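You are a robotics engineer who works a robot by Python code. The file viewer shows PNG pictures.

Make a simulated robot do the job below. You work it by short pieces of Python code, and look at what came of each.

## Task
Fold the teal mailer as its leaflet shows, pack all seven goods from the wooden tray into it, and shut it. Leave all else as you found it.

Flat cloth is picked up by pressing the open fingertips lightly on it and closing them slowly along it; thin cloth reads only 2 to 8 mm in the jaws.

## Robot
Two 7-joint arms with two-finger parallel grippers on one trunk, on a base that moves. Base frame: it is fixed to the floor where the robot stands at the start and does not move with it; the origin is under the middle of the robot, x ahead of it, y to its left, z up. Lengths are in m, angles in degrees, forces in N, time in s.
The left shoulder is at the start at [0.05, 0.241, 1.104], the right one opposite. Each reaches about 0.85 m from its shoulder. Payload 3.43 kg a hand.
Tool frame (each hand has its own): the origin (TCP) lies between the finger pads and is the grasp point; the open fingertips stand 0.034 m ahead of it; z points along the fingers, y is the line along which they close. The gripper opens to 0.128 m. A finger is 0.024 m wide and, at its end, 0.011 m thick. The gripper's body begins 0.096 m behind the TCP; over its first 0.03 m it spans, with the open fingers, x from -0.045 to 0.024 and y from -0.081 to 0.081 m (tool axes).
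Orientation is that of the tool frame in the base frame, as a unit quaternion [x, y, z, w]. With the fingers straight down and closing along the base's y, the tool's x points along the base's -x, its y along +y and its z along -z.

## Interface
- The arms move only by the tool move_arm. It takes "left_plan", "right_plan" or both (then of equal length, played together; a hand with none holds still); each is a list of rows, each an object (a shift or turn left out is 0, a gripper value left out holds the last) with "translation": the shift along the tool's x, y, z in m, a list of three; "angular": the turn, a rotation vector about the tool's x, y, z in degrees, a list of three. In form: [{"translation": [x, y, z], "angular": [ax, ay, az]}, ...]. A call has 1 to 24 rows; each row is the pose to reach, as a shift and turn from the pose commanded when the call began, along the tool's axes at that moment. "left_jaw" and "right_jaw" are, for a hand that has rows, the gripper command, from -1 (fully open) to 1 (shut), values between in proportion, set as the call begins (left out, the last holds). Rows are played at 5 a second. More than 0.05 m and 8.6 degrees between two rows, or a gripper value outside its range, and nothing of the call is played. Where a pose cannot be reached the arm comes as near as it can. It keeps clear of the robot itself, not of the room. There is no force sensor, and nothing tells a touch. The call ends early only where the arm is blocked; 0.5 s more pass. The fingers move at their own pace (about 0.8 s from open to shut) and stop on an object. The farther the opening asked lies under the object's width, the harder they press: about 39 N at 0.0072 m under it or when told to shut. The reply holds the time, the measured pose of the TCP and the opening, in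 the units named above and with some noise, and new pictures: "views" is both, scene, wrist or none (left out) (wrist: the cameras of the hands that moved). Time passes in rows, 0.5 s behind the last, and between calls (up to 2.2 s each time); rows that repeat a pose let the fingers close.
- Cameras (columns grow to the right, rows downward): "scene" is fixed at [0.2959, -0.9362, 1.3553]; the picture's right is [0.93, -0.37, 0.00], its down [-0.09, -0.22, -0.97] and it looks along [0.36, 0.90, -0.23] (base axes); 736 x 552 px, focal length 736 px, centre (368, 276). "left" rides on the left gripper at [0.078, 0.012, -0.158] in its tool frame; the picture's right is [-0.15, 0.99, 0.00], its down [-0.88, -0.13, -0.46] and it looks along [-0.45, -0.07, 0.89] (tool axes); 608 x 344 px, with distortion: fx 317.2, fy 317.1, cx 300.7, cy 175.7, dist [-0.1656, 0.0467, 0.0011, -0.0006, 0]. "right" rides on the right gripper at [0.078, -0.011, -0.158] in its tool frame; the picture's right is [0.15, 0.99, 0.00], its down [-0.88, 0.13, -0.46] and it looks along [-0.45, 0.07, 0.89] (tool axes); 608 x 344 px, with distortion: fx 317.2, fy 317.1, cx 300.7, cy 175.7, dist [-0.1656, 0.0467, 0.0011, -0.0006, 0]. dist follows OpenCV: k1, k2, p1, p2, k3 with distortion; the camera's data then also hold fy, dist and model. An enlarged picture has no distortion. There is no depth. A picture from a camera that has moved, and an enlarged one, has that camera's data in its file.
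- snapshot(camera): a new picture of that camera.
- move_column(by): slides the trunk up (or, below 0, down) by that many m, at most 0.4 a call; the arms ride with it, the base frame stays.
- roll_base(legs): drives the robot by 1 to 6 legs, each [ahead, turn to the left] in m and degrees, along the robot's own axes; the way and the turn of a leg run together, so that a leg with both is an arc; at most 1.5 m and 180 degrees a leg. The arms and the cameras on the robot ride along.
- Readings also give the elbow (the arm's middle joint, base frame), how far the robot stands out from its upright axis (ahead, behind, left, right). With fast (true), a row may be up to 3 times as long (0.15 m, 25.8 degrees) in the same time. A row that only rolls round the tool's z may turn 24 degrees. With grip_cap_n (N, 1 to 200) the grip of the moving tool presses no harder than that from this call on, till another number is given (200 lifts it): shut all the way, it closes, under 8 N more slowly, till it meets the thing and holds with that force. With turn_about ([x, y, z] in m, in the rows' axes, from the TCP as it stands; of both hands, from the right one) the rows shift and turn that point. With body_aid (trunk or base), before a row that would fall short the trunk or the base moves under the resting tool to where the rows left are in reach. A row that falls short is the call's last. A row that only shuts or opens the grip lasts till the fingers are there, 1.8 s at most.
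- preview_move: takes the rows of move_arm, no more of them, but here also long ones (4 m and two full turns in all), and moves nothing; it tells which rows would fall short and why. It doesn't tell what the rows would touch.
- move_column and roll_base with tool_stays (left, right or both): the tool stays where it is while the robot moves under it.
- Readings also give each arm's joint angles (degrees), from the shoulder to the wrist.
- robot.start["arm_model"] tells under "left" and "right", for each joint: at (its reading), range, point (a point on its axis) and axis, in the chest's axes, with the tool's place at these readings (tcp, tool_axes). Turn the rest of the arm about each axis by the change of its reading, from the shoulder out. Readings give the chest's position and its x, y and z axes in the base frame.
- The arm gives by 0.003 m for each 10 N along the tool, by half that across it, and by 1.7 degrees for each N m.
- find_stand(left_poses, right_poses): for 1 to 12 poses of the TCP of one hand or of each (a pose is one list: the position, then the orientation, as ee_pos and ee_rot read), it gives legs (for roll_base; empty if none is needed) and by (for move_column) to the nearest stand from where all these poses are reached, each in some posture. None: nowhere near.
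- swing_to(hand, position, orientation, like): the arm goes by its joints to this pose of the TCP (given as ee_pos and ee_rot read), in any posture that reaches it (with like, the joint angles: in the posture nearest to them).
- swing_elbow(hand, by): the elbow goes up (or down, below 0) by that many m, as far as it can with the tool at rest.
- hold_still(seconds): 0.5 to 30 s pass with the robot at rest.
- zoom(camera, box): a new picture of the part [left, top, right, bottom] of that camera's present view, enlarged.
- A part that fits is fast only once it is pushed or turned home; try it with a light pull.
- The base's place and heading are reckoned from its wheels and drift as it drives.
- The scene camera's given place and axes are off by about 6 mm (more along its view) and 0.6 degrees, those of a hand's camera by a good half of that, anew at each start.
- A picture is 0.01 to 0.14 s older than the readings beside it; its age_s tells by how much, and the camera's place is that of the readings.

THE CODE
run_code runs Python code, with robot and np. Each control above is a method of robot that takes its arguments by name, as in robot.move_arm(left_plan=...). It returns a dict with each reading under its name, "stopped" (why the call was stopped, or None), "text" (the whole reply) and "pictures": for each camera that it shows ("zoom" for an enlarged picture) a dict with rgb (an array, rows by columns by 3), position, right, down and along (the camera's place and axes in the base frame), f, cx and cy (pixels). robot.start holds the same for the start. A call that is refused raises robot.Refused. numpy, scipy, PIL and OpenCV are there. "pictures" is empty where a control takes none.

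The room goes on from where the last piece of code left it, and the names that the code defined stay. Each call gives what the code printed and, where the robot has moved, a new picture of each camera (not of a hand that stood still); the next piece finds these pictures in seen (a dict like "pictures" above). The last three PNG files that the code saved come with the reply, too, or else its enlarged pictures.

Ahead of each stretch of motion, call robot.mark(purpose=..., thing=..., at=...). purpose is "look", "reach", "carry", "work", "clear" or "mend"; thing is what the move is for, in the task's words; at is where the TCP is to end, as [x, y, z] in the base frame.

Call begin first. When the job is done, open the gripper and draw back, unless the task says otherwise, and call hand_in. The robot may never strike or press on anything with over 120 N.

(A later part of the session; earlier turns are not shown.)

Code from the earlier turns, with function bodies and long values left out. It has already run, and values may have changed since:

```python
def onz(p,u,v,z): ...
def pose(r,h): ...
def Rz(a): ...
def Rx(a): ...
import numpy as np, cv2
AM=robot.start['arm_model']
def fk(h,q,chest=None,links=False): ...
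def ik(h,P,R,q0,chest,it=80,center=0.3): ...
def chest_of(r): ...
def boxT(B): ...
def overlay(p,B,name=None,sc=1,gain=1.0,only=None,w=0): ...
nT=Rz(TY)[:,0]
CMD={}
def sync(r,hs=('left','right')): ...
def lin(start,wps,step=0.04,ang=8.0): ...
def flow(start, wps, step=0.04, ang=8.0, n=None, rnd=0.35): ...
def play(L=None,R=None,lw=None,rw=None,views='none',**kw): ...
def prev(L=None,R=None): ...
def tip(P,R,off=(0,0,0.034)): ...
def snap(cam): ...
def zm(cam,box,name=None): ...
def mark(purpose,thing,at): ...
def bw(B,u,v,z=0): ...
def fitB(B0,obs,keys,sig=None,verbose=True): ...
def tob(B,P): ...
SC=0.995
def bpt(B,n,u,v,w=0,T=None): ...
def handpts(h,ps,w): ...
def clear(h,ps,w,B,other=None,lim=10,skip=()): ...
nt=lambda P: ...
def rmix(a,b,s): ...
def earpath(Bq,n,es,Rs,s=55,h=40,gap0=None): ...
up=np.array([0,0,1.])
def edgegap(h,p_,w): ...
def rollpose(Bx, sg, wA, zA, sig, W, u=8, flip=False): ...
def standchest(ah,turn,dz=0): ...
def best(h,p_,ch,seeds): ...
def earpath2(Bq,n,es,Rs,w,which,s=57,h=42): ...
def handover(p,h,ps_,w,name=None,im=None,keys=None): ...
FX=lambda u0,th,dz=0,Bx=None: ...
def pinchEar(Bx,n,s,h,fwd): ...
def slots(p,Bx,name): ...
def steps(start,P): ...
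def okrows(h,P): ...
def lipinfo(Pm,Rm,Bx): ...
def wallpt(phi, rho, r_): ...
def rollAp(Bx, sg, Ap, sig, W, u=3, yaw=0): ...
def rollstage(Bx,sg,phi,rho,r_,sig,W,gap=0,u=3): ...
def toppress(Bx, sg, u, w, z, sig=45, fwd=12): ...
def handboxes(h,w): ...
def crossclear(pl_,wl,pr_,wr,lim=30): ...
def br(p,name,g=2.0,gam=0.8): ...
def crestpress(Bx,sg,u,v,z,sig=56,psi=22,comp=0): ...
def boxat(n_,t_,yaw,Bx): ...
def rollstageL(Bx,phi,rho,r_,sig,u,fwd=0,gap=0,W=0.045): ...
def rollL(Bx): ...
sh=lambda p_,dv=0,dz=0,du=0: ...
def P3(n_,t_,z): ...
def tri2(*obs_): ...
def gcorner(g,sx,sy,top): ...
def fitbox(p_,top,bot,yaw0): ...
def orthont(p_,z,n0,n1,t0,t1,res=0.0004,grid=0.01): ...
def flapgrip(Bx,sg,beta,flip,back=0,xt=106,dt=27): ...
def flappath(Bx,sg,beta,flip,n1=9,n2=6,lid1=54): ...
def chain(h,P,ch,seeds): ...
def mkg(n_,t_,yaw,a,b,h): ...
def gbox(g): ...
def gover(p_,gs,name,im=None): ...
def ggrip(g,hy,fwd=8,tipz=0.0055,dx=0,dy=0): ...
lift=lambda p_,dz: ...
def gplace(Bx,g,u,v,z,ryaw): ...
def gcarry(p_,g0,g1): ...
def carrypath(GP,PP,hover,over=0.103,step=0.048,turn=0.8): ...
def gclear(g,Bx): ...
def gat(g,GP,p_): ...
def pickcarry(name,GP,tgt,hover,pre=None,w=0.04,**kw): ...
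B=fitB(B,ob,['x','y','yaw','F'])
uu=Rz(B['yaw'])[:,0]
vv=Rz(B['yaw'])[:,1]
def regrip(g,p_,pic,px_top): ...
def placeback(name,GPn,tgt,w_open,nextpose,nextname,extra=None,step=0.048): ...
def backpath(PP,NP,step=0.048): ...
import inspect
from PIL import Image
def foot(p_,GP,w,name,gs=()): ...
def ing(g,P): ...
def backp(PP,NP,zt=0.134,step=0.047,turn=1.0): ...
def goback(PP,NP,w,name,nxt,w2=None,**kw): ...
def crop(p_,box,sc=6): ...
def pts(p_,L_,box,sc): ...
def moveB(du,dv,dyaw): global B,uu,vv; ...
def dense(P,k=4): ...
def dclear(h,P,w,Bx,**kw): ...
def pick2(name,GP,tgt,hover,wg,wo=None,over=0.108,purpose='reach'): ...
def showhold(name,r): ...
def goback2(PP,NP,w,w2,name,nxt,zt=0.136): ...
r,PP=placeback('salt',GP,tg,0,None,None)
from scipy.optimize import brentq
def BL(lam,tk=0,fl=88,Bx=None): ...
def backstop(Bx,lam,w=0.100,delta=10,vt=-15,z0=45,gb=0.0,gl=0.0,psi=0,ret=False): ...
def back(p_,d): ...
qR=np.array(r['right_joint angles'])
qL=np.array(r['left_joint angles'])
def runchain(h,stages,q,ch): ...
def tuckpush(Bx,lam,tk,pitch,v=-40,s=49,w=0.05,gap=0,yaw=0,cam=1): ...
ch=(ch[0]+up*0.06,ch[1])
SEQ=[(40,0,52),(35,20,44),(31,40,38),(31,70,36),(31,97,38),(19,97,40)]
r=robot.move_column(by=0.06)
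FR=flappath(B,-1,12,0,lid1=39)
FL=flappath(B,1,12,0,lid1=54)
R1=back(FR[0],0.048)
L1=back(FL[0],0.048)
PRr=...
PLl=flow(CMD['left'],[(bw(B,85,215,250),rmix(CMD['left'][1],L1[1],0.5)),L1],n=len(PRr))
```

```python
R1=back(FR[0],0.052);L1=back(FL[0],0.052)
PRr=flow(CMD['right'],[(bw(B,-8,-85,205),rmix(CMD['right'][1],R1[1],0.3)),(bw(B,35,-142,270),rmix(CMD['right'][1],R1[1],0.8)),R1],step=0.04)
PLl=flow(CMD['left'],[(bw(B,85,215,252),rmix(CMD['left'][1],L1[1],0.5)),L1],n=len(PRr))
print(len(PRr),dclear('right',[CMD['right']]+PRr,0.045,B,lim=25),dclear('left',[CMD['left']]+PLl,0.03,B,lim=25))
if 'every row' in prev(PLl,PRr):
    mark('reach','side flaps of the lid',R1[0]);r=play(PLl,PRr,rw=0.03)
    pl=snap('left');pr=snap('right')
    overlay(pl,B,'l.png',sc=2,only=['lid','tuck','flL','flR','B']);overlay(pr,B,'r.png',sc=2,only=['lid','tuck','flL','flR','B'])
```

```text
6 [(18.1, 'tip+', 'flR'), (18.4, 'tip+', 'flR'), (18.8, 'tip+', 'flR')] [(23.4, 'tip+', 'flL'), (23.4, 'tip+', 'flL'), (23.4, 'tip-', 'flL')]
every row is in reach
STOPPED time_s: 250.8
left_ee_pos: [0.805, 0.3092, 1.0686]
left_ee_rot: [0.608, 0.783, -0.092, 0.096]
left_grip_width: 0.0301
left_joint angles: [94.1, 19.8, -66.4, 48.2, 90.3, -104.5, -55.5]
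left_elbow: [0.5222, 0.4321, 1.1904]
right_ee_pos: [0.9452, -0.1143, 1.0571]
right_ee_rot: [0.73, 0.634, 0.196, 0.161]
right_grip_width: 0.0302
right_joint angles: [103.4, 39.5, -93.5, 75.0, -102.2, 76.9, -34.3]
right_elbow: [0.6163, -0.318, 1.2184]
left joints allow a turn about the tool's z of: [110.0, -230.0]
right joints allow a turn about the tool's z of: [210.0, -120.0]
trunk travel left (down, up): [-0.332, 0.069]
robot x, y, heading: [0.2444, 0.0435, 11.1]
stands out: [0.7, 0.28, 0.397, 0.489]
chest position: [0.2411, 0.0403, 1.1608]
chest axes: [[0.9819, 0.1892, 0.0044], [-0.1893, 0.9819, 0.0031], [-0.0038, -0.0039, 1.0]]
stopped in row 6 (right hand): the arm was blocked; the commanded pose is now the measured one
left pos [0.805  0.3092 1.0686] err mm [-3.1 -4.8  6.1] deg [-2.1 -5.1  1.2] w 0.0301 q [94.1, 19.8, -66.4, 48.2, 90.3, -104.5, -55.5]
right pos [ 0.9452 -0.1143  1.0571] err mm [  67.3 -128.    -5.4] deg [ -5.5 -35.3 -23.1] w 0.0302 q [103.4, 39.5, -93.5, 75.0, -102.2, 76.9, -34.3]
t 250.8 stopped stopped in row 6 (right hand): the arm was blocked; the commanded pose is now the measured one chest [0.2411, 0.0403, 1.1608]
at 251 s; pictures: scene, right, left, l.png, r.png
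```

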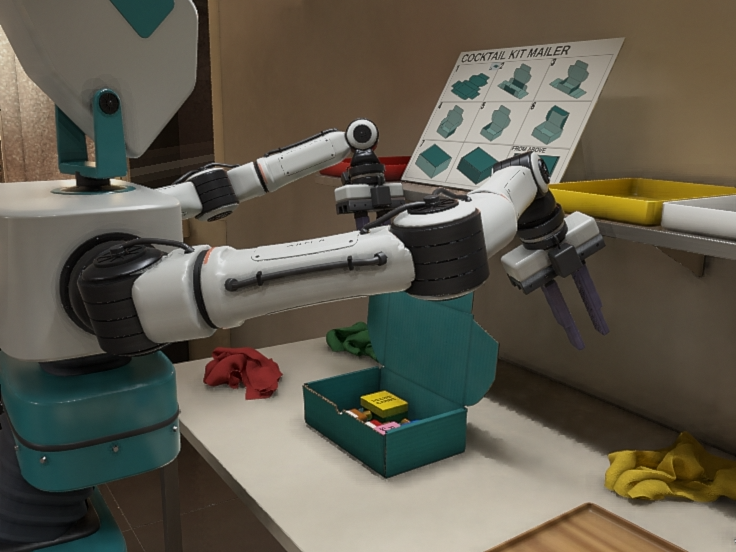

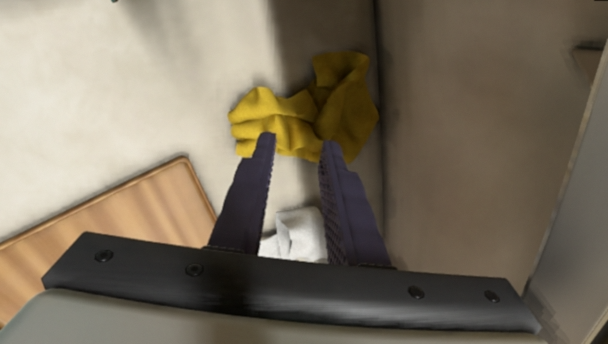

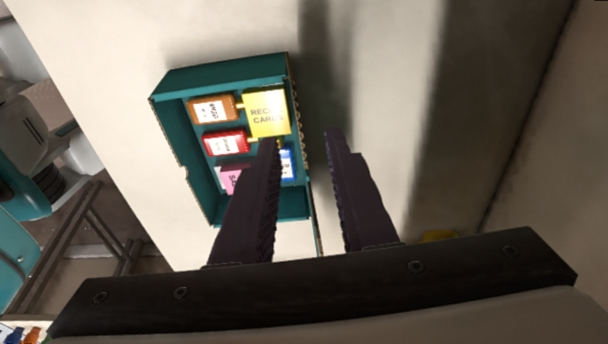

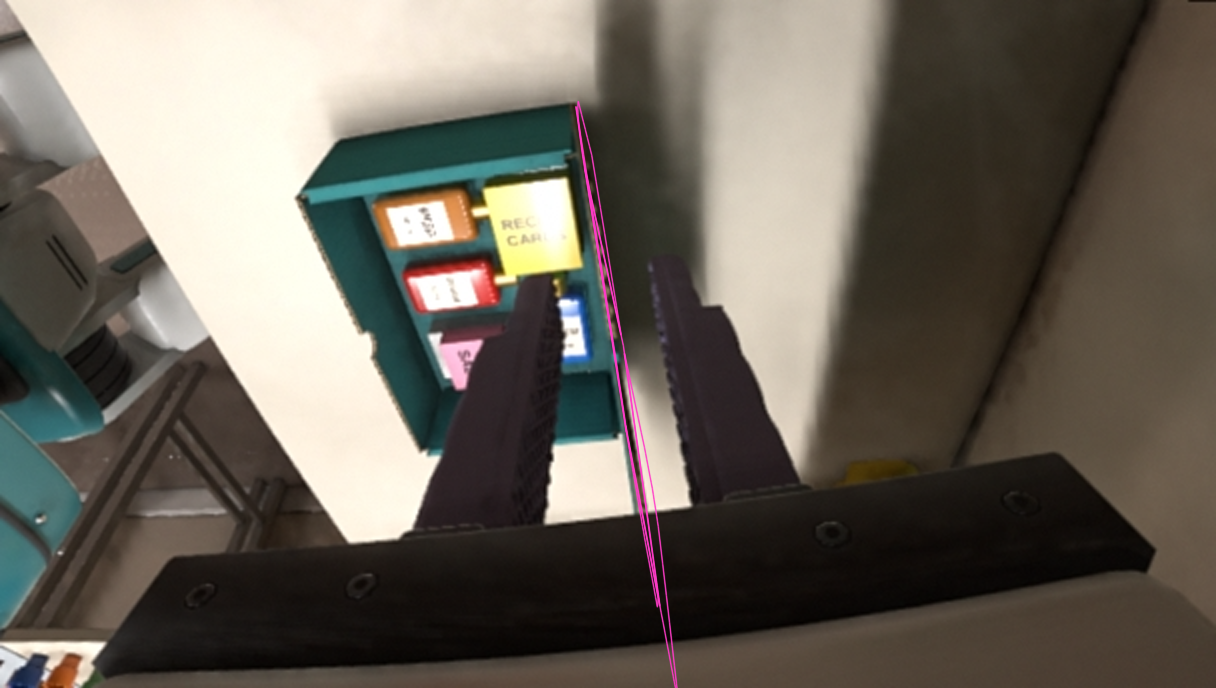

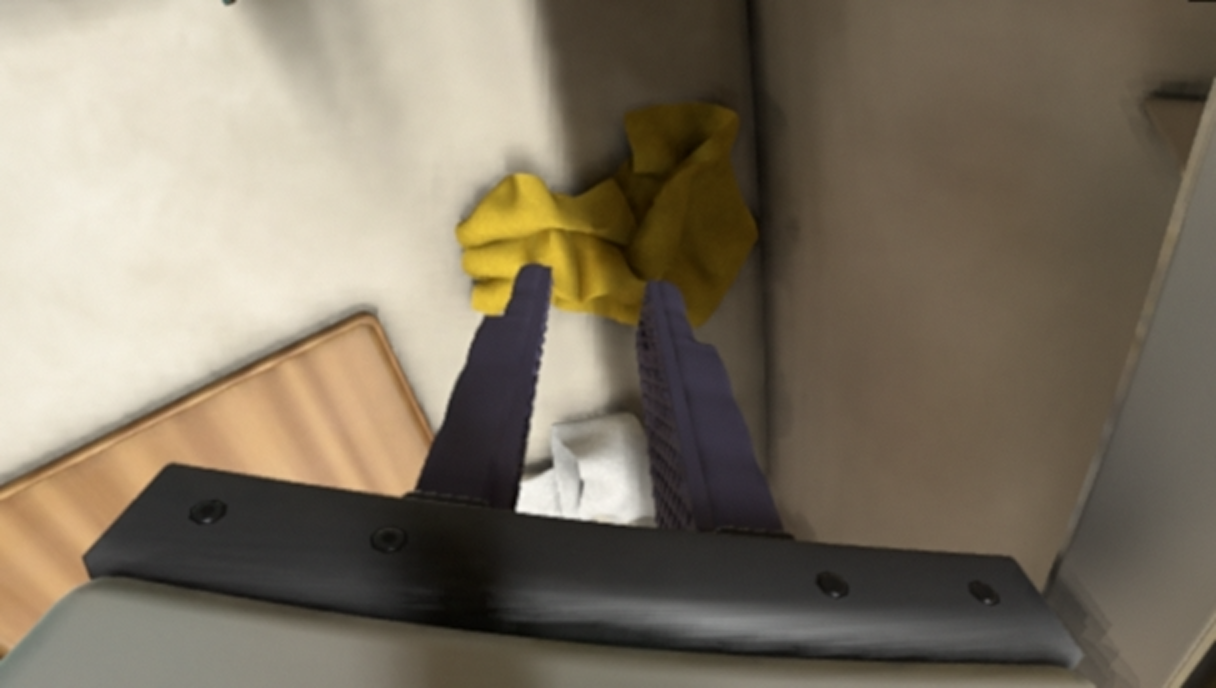

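```python
rstop=r
ps=snap('scene');pr=snap('right');pl=snap('left')
print(pr['position'],pr['along'],nt(pr['position']))
Image.fromarray(pr['rgb']).resize((1216,688),Image.LANCZOS).save('r.png')
z=zm('scene',[400,100,680,310],None);Image.fromarray(z['rgb']).resize((1472,1104),Image.LANCZOS).save('s.png')
for p_ in PRr: print(np.round(nt(p_[0]),3))
print(robot.preview_move(right_plan=[{'translation':[0,0,0],'angular':[0,0,0]}])['text'])
```

```text
[ 0.8656 -0.0349  1.1997] [ 0.4495 -0.4417 -0.7765] [ 0.842 -0.205  1.2  ]
[ 0.741 -0.082  0.973]
[ 0.752 -0.097  1.008]
[ 0.769 -0.118  1.037]
[ 0.789 -0.141  1.062]
[ 0.824 -0.154  1.069]
[ 0.863 -0.16   1.063]
every row is in reach
at 251 s; pictures: scene, r.png, s.png
```

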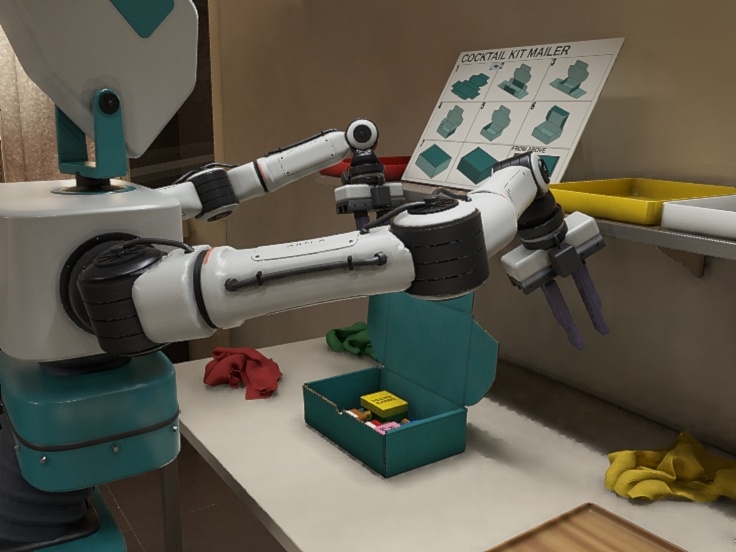

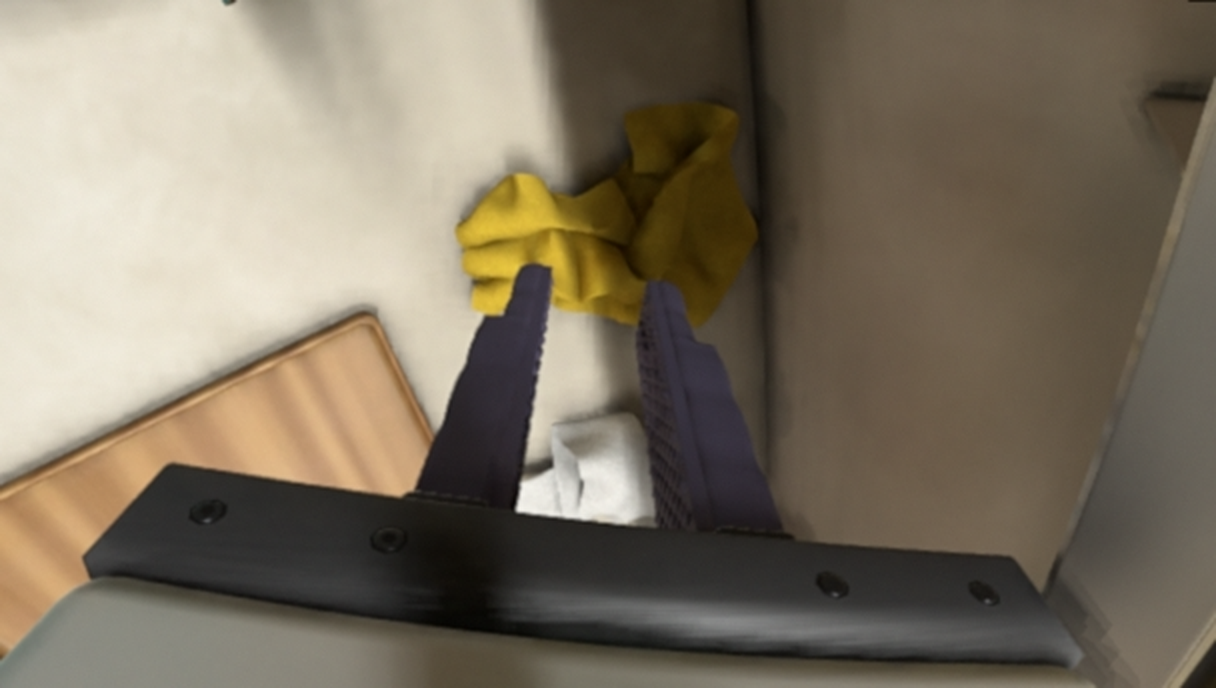

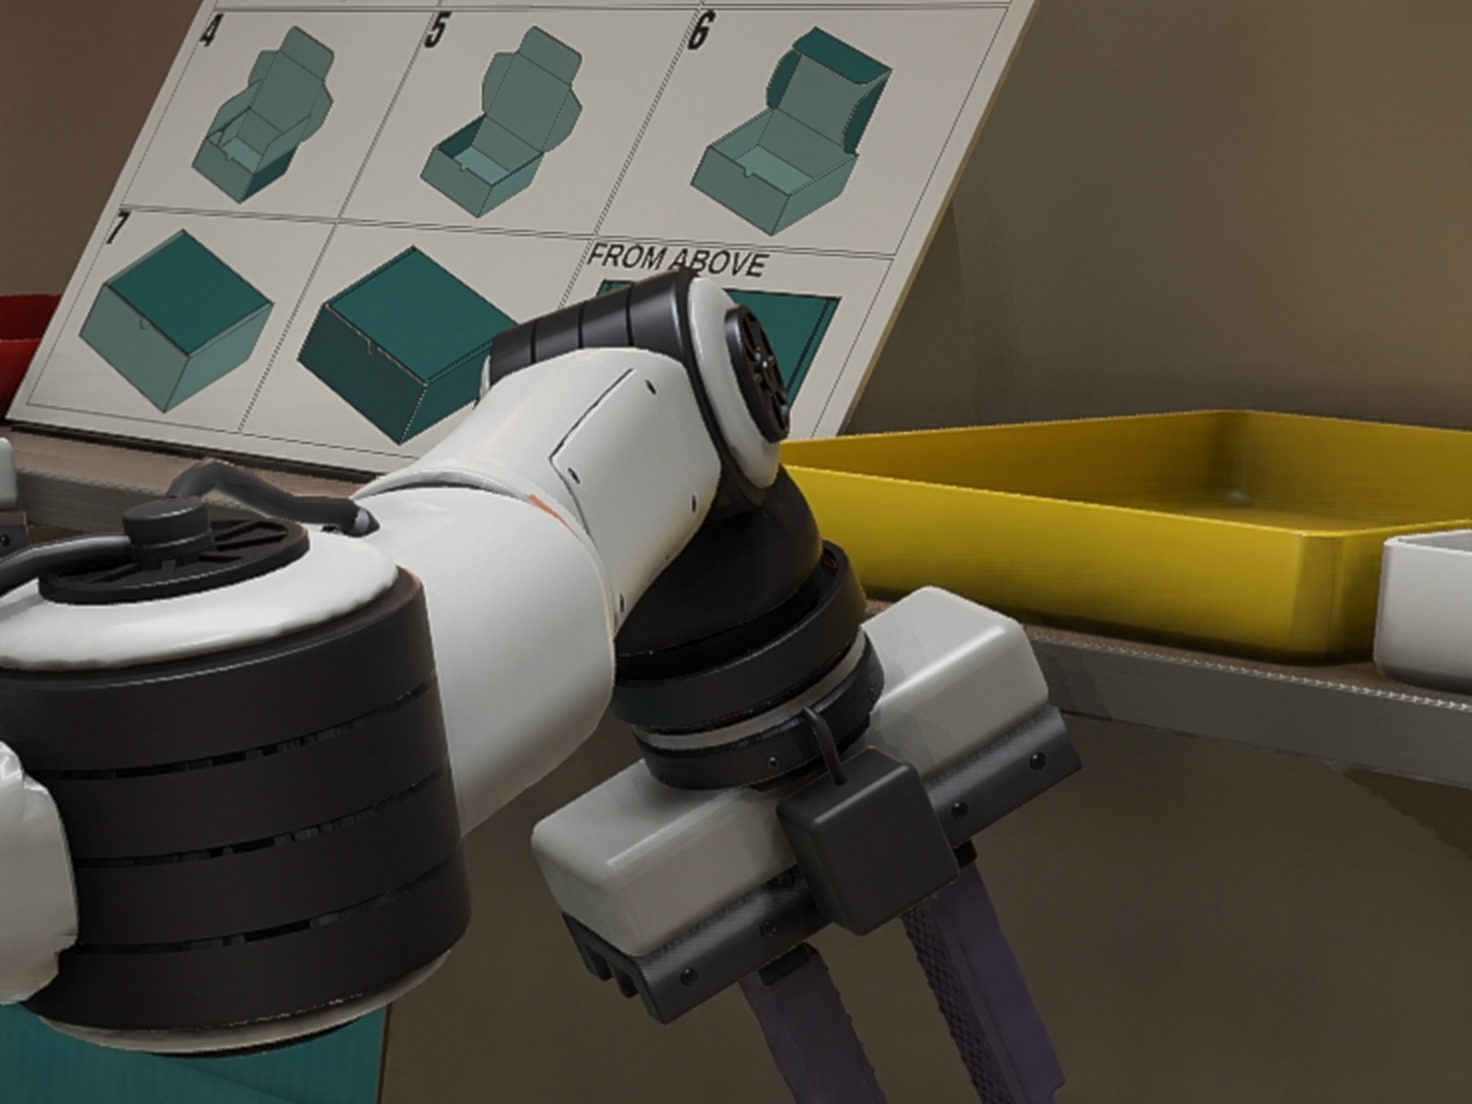

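```python
def rayp(p_,u_,v_): 
    a=onz(p_,u_,v_,p_['position'][2]-0.01);d=a-p_['position'];d/=np.linalg.norm(d)
    return d if d@p_['along']>0 else -d
# lower front edge of the shelf: plane through the right camera, rays of the scene camera
d1=rayp(pr,1213/2,80/2);d2=rayp(pr,1047/2,580/2);Np=np.cross(d1,d2)
for px in [(1100,727),(1460,787),(1250,752),(200,545),(60,520)]:
    d=rayp(z,px[0]/2,px[1]/2);t_=((pr['position']-z['position'])@Np)/(d@Np);print('lower',px,np.round(nt(z['position']+t_*d),4))
for px in [(1100,645),(1460,712),(100,468)]:
    d=rayp(z,px[0]/2,px[1]/2)
    for n0 in (0.91,0.92,0.93,0.98):
        t_=(n0-z['position']@nT)/(d@nT);print('upper',px,np.round(nt(z['position']+t_*d),3),end=' ')
    print()
for h in ('left','right'):
    p_=pose(rstop,h)
    print(h,[np.round(nt(p_[0]+p_[1]@np.array([x,0.068,zz])),3).tolist() for x in (-0.024,0.024) for zz in (-0.096,-0.146)])
Image.fromarray(pl['rgb']).resize((1216,688),Image.LANCZOS).save('l.png')
zz_=zm('scene',[300,100,460,220],None);Image.fromarray(zz_['rgb']).save('s.png')
```

```text
lower (1100, 727) [ 1.011 -0.245  1.154]
lower (1460, 787) [ 0.976 -0.386  1.163]
lower (1250, 752) [ 0.995 -0.308  1.158]
lower (200, 545) [0.913 0.051 1.181]
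lower (60, 520) [0.914 0.134 1.18 ]
upper (1100, 645) [ 0.91  -0.324  1.197] upper (1100, 645) [ 0.92  -0.316  1.195] upper (1100, 645) [ 0.93  -0.308  1.193] upper (1100, 645) [ 0.98  -0.268  1.184] 
upper (1460, 712) [ 0.91  -0.429  1.195] upper (1460, 712) [ 0.92  -0.422  1.193] upper (1460, 712) [ 0.93  -0.415  1.191] upper (1460, 712) [ 0.98  -0.381  1.182] 
upper (100, 468) [0.91  0.105 1.202] upper (100, 468) [0.92  0.118 1.2  ] upper (100, 468) [0.93  0.132 1.198] upper (100, 468) [0.98  0.199 1.189] 
left [[0.921, 0.15, 1.166], [0.921, 0.163, 1.214], [0.918, 0.196, 1.153], [0.919, 0.209, 1.201]]
right [[0.906, -0.334, 1.172], [0.882, -0.33, 1.215], [0.921, -0.289, 1.176], [0.897, -0.285, 1.219]]
at 251 s; pictures: l.png, s.png
```

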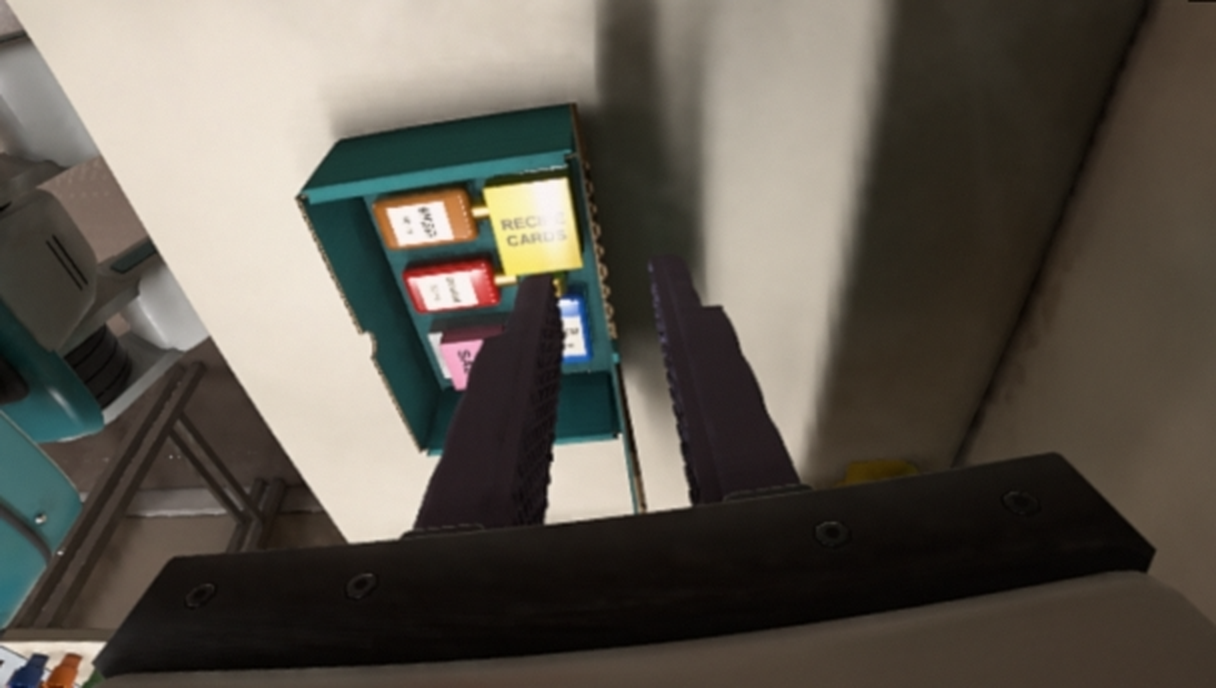

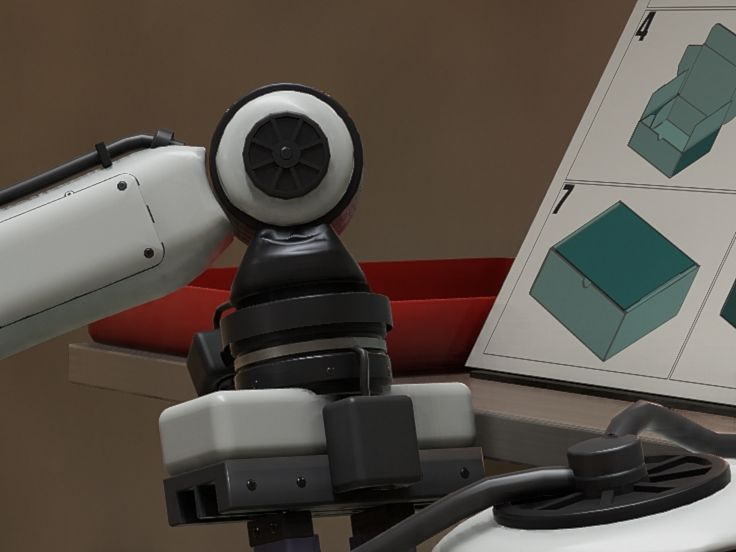

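```python
sync(rstop)
def shelf(h,P,w=0.04):
    m=1e9
    for p_ in P:
        Q=np.vstack(list(handpts(h,p_,w).values()));dn=0.920-Q@nT;dz=1.172-Q[:,2]
        d=np.where((dn<0)&(dz<0),np.maximum(dn,dz),np.hypot(np.maximum(dn,0),np.maximum(dz,0)));m=min(m,d.min())
    return round(m*1e3,1)
def entry(sg,dv=0,bk=0):
    R=flapgrip(BL(76,0,0),sg,12,0)[1];p0=flapgrip(B,sg,12,0);t0=p0[0]+p0[1][:,2]*0.034
    return back(tip(t0+uu*0.006+vv*dv,R),bk)
ER=entry(-1);EL=entry(1)
r0=CMD['right'];l0=CMD['left']
PRr=flow(r0,[(r0[0]-nT*0.035-up*0.012,rmix(r0[1],ER[1],0.12)),(entry(-1,-0.075)[0]+up*0.01,rmix(r0[1],ER[1],0.85)),entry(-1,-0.052)],step=0.035)
PLl=flow(l0,[(l0[0]-nT*0.012,rmix(l0[1],EL[1],0.4)),entry(1,0,0.05)],n=len(PRr))
print(len(PRr),okrows('right',PRr),okrows('left',PLl))
print('shelf R',[shelf('right',[p_]) for p_ in [r0]+PRr+[ER]],'L',[shelf('left',[p_]) for p_ in [l0]+PLl+[EL]])
print(dclear('right',[r0]+PRr+[ER],0.04,B,lim=25),dclear('left',[l0]+PLl+[EL],0.04,B,lim=25))
prev(PLl+[EL],PRr+[ER])
```

```text
5 True True
shelf R [np.float64(-0.7), np.float64(25.5), np.float64(34.5), np.float64(36.4), np.float64(36.9), np.float64(33.9), np.float64(35.4)] L [np.float64(-1.4), np.float64(11.0), np.float64(21.3), np.float64(30.1), np.float64(38.1), np.float64(46.2), np.float64(45.2)]
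[(10.3, 'tip-', 'flR'), (10.4, 'tip-', 'flR'), (10.5, 'tip-', 'flR')] [(10.6, 'tip-', 'flL'), (12.6, 'fin+', 'flL'), (12.7, 'tip+', 'flL')]
every row is in reach
at 251 s; pictures: scene
```

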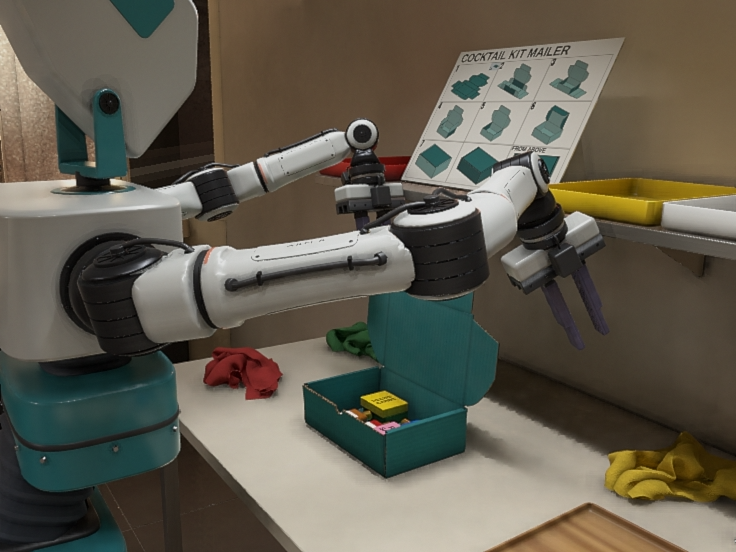

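```python
mark('mend','side flaps of the lid',PRr[-1][0]);r=play(PLl,PRr,lw=0.04,rw=0.04)
pl=snap('left');pr=snap('right')
overlay(pl,B,'l.png',sc=2);overlay(pr,B,'r.png',sc=2)
z=zm('scene',[270,235,550,490],None);overlay(z,B,'o.png',sc=2,gain=1.6)
```

```text
left pos [0.786  0.3155 1.0561] err mm [-0.1  7.  -2.5] deg [ 0.4  1.7 -0.2] w 0.0402 q [89.6, 31.4, -66.4, 77.3, 83.3, -96.1, -45.1]
right pos [0.8347 0.0104 1.0332] err mm [-41.9  39.3  22.1] deg [ 1.2 11.1  6.8] w 0.0405 q [96.7, 30.0, -83.0, 67.4, -76.2, 90.4, -59.4]
t 252.9 stopped None chest [0.2424, 0.0432, 1.1614]
at 253 s; pictures: scene, right, left, l.png, r.png, o.png
```

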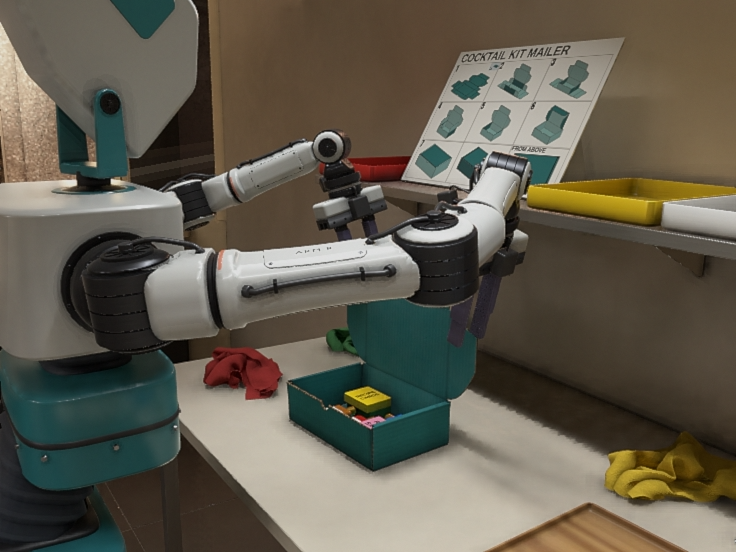

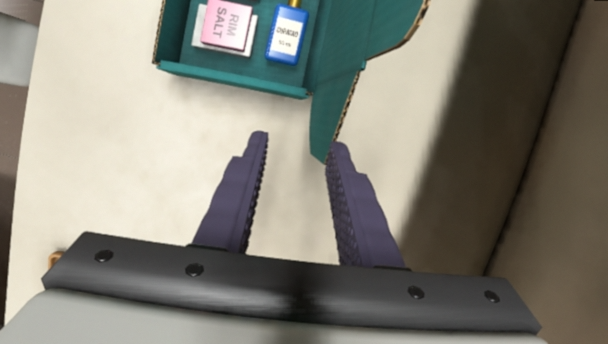

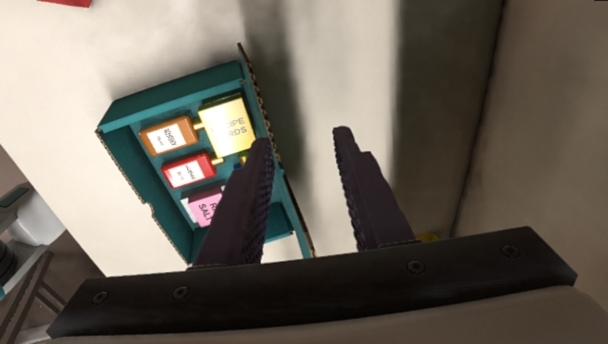

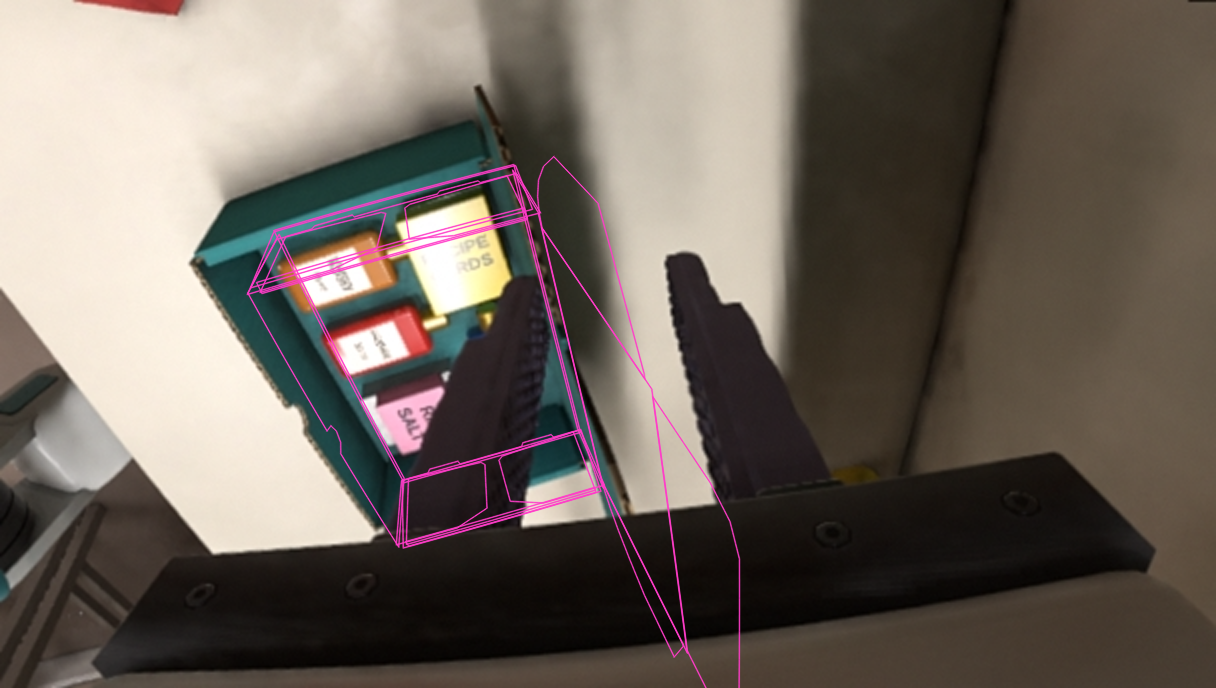

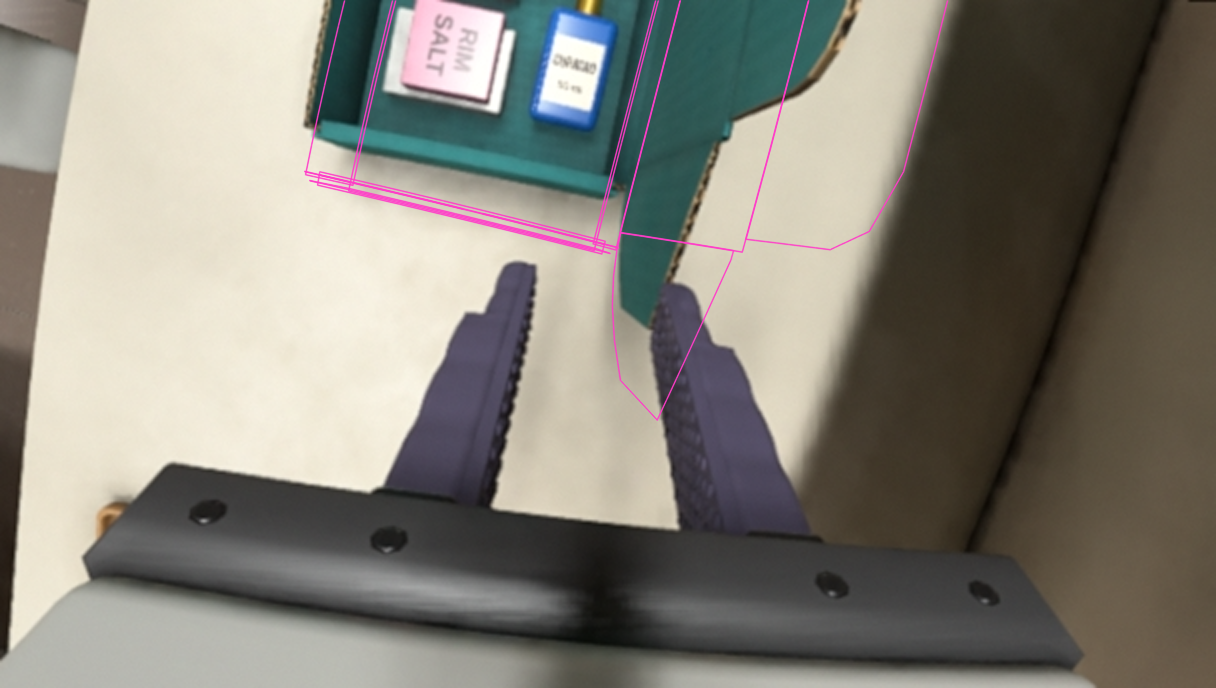

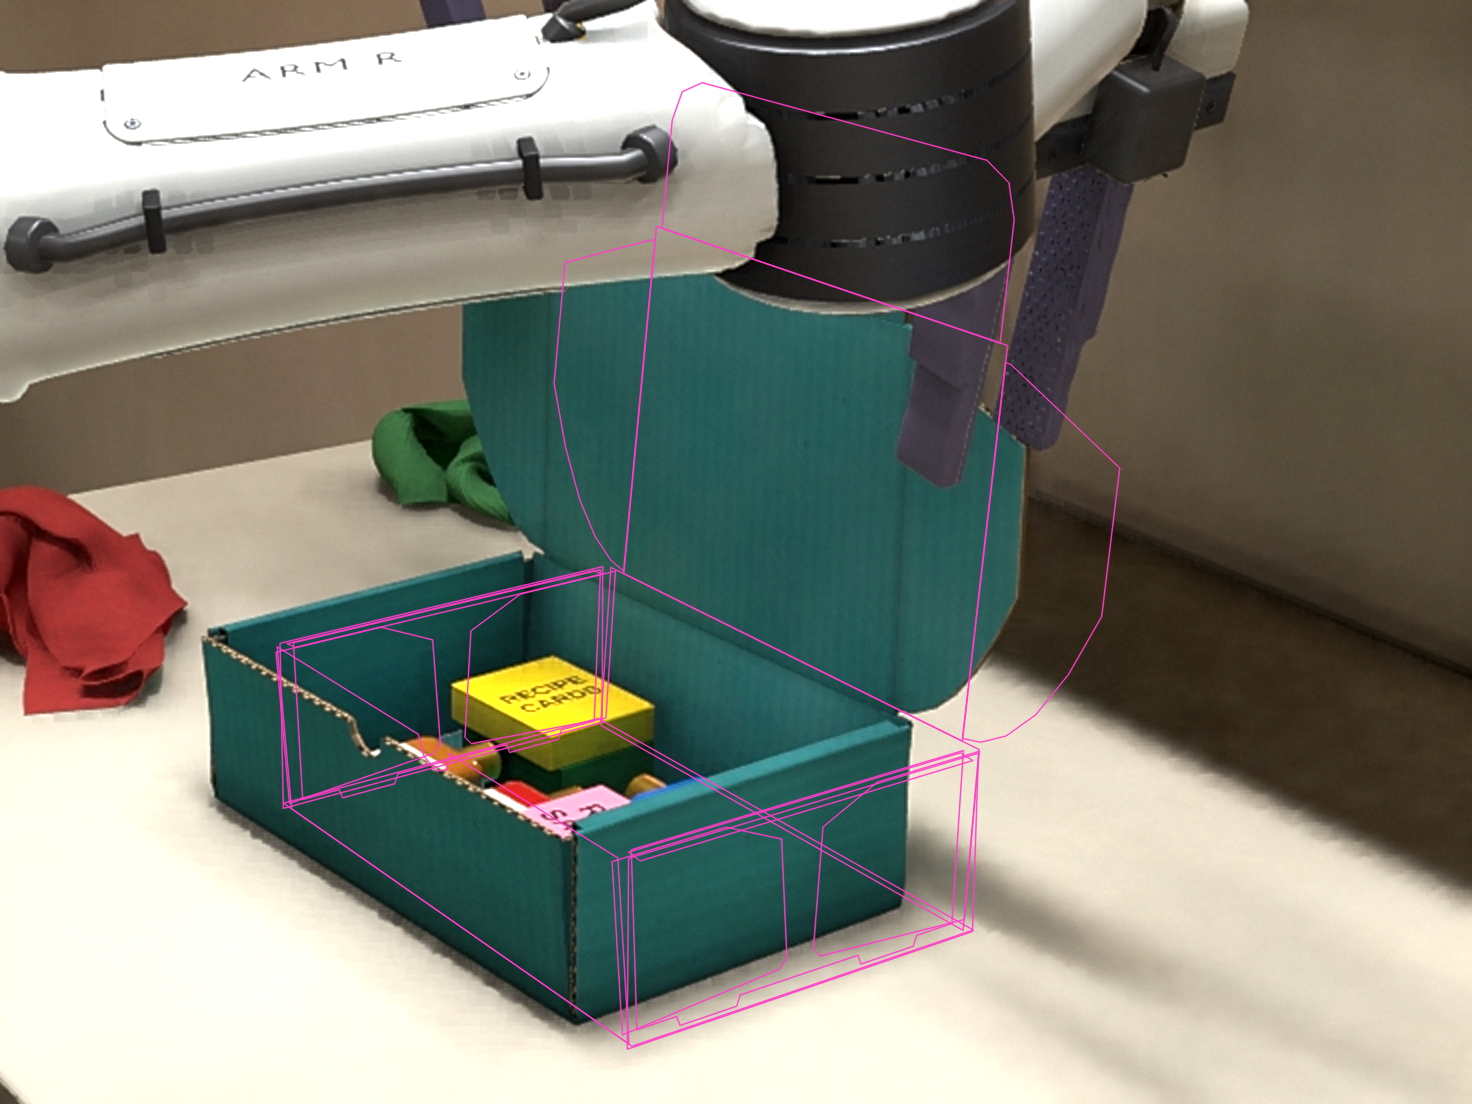

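```python
print(r['text'][r['text'].find('trunk'):][:400])
oS=[(z,2,'F',(-152,119.5,-1.5),(206,638)),(z,2,'F',(-152,-119.5,-1.5),(570,838)),(z,2,'F',(-79.5,119.5,-3),(216,796)),(z,2,'F',(-79.5,-119.5,-3),(572,1020)),(z,2,'lid',(305.5,-110,0),(909,322)),(z,2,'flR',(276,-174,0),(1023,450)),(z,2,'lid',(152,110,0),(543,553)),(z,2,'lid',(152,-110,0),(895,708))]
oL=[(pl,2,'F',(-152,119.5,-1.5),(194,262)),(pl,2,'F',(-152,11,-1.5),(292,405)),(pl,2,'flL',(276,174,-1.5),(479,87)),(pl,2,'F',(-79.5,122,-3),(229,200))]
oR=[(pr,2,'F',(-152,-119.5,-1.5),(308,126)),(pr,2,'lid',(305.5,-110,-1.5),(729,136)),(pr,2,'flR',(276,-174,-1.5),(652,328)),(pr,2,'flR',(221,-174,0),(622,306)),(pr,2,'lid',(152,-110,0),(622,184))]
Bs=fitB(B,oS,['x','y','yaw','lid','flR']);Bl=fitB(dict(Bs),oL,['x','y','yaw','lid']);Br=fitB(dict(Bs),oR,['x','y','yaw','lid'])
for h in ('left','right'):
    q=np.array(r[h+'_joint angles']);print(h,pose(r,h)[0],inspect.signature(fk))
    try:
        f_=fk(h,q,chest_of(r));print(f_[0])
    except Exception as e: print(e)
```

```text
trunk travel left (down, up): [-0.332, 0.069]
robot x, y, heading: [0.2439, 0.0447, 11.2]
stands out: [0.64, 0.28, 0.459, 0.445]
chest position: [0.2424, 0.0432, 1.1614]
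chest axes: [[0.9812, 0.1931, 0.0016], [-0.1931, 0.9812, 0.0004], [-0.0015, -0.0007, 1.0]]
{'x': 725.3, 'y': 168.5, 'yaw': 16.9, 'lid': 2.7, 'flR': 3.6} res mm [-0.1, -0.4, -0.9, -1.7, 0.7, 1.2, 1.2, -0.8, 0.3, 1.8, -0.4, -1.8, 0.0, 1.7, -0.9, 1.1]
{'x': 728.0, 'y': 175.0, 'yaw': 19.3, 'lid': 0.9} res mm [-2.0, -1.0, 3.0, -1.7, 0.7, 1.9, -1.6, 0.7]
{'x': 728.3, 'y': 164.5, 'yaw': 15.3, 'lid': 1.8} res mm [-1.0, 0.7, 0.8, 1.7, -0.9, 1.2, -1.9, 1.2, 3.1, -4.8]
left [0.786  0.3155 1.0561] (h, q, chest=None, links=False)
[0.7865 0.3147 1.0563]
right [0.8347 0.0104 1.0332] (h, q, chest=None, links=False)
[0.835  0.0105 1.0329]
at 253 s; pictures: none, as the robot has not moved
```

```python
pl=snap('left');pr=snap('right');z=zm('scene',[270,235,550,490],None)
print(pl['position'],pr['position'],pl.get('age_s'))
overlay(pl,Bs,'l.png',sc=2);overlay(pr,Bs,'r.png',sc=2);overlay(z,Bs,'o.png',sc=2,gain=1.6)
print(clear('right',pose(r,'right'),0.04,Bs,lim=20),clear('left',pose(r,'left'),0.04,Bs,lim=30))
```

```text
[0.7411 0.4148 1.1963] [0.803  0.0334 1.2103] 0.051
[(1.9, 'tip+', 'flR')] [(-1.4, 'tip-', 'flL'), (-0.8, 'tip-', 'lid'), (0.9, 'tip-', 'tuck'), (8.5, 'fin-', 'tuck'), (25.1, 'fin-', 'lid'), (26.6, 'fin+', 'tuck'), (29.7, 'tip+', 'tuck')]
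at 253 s; pictures: l.png, r.png, o.png
```

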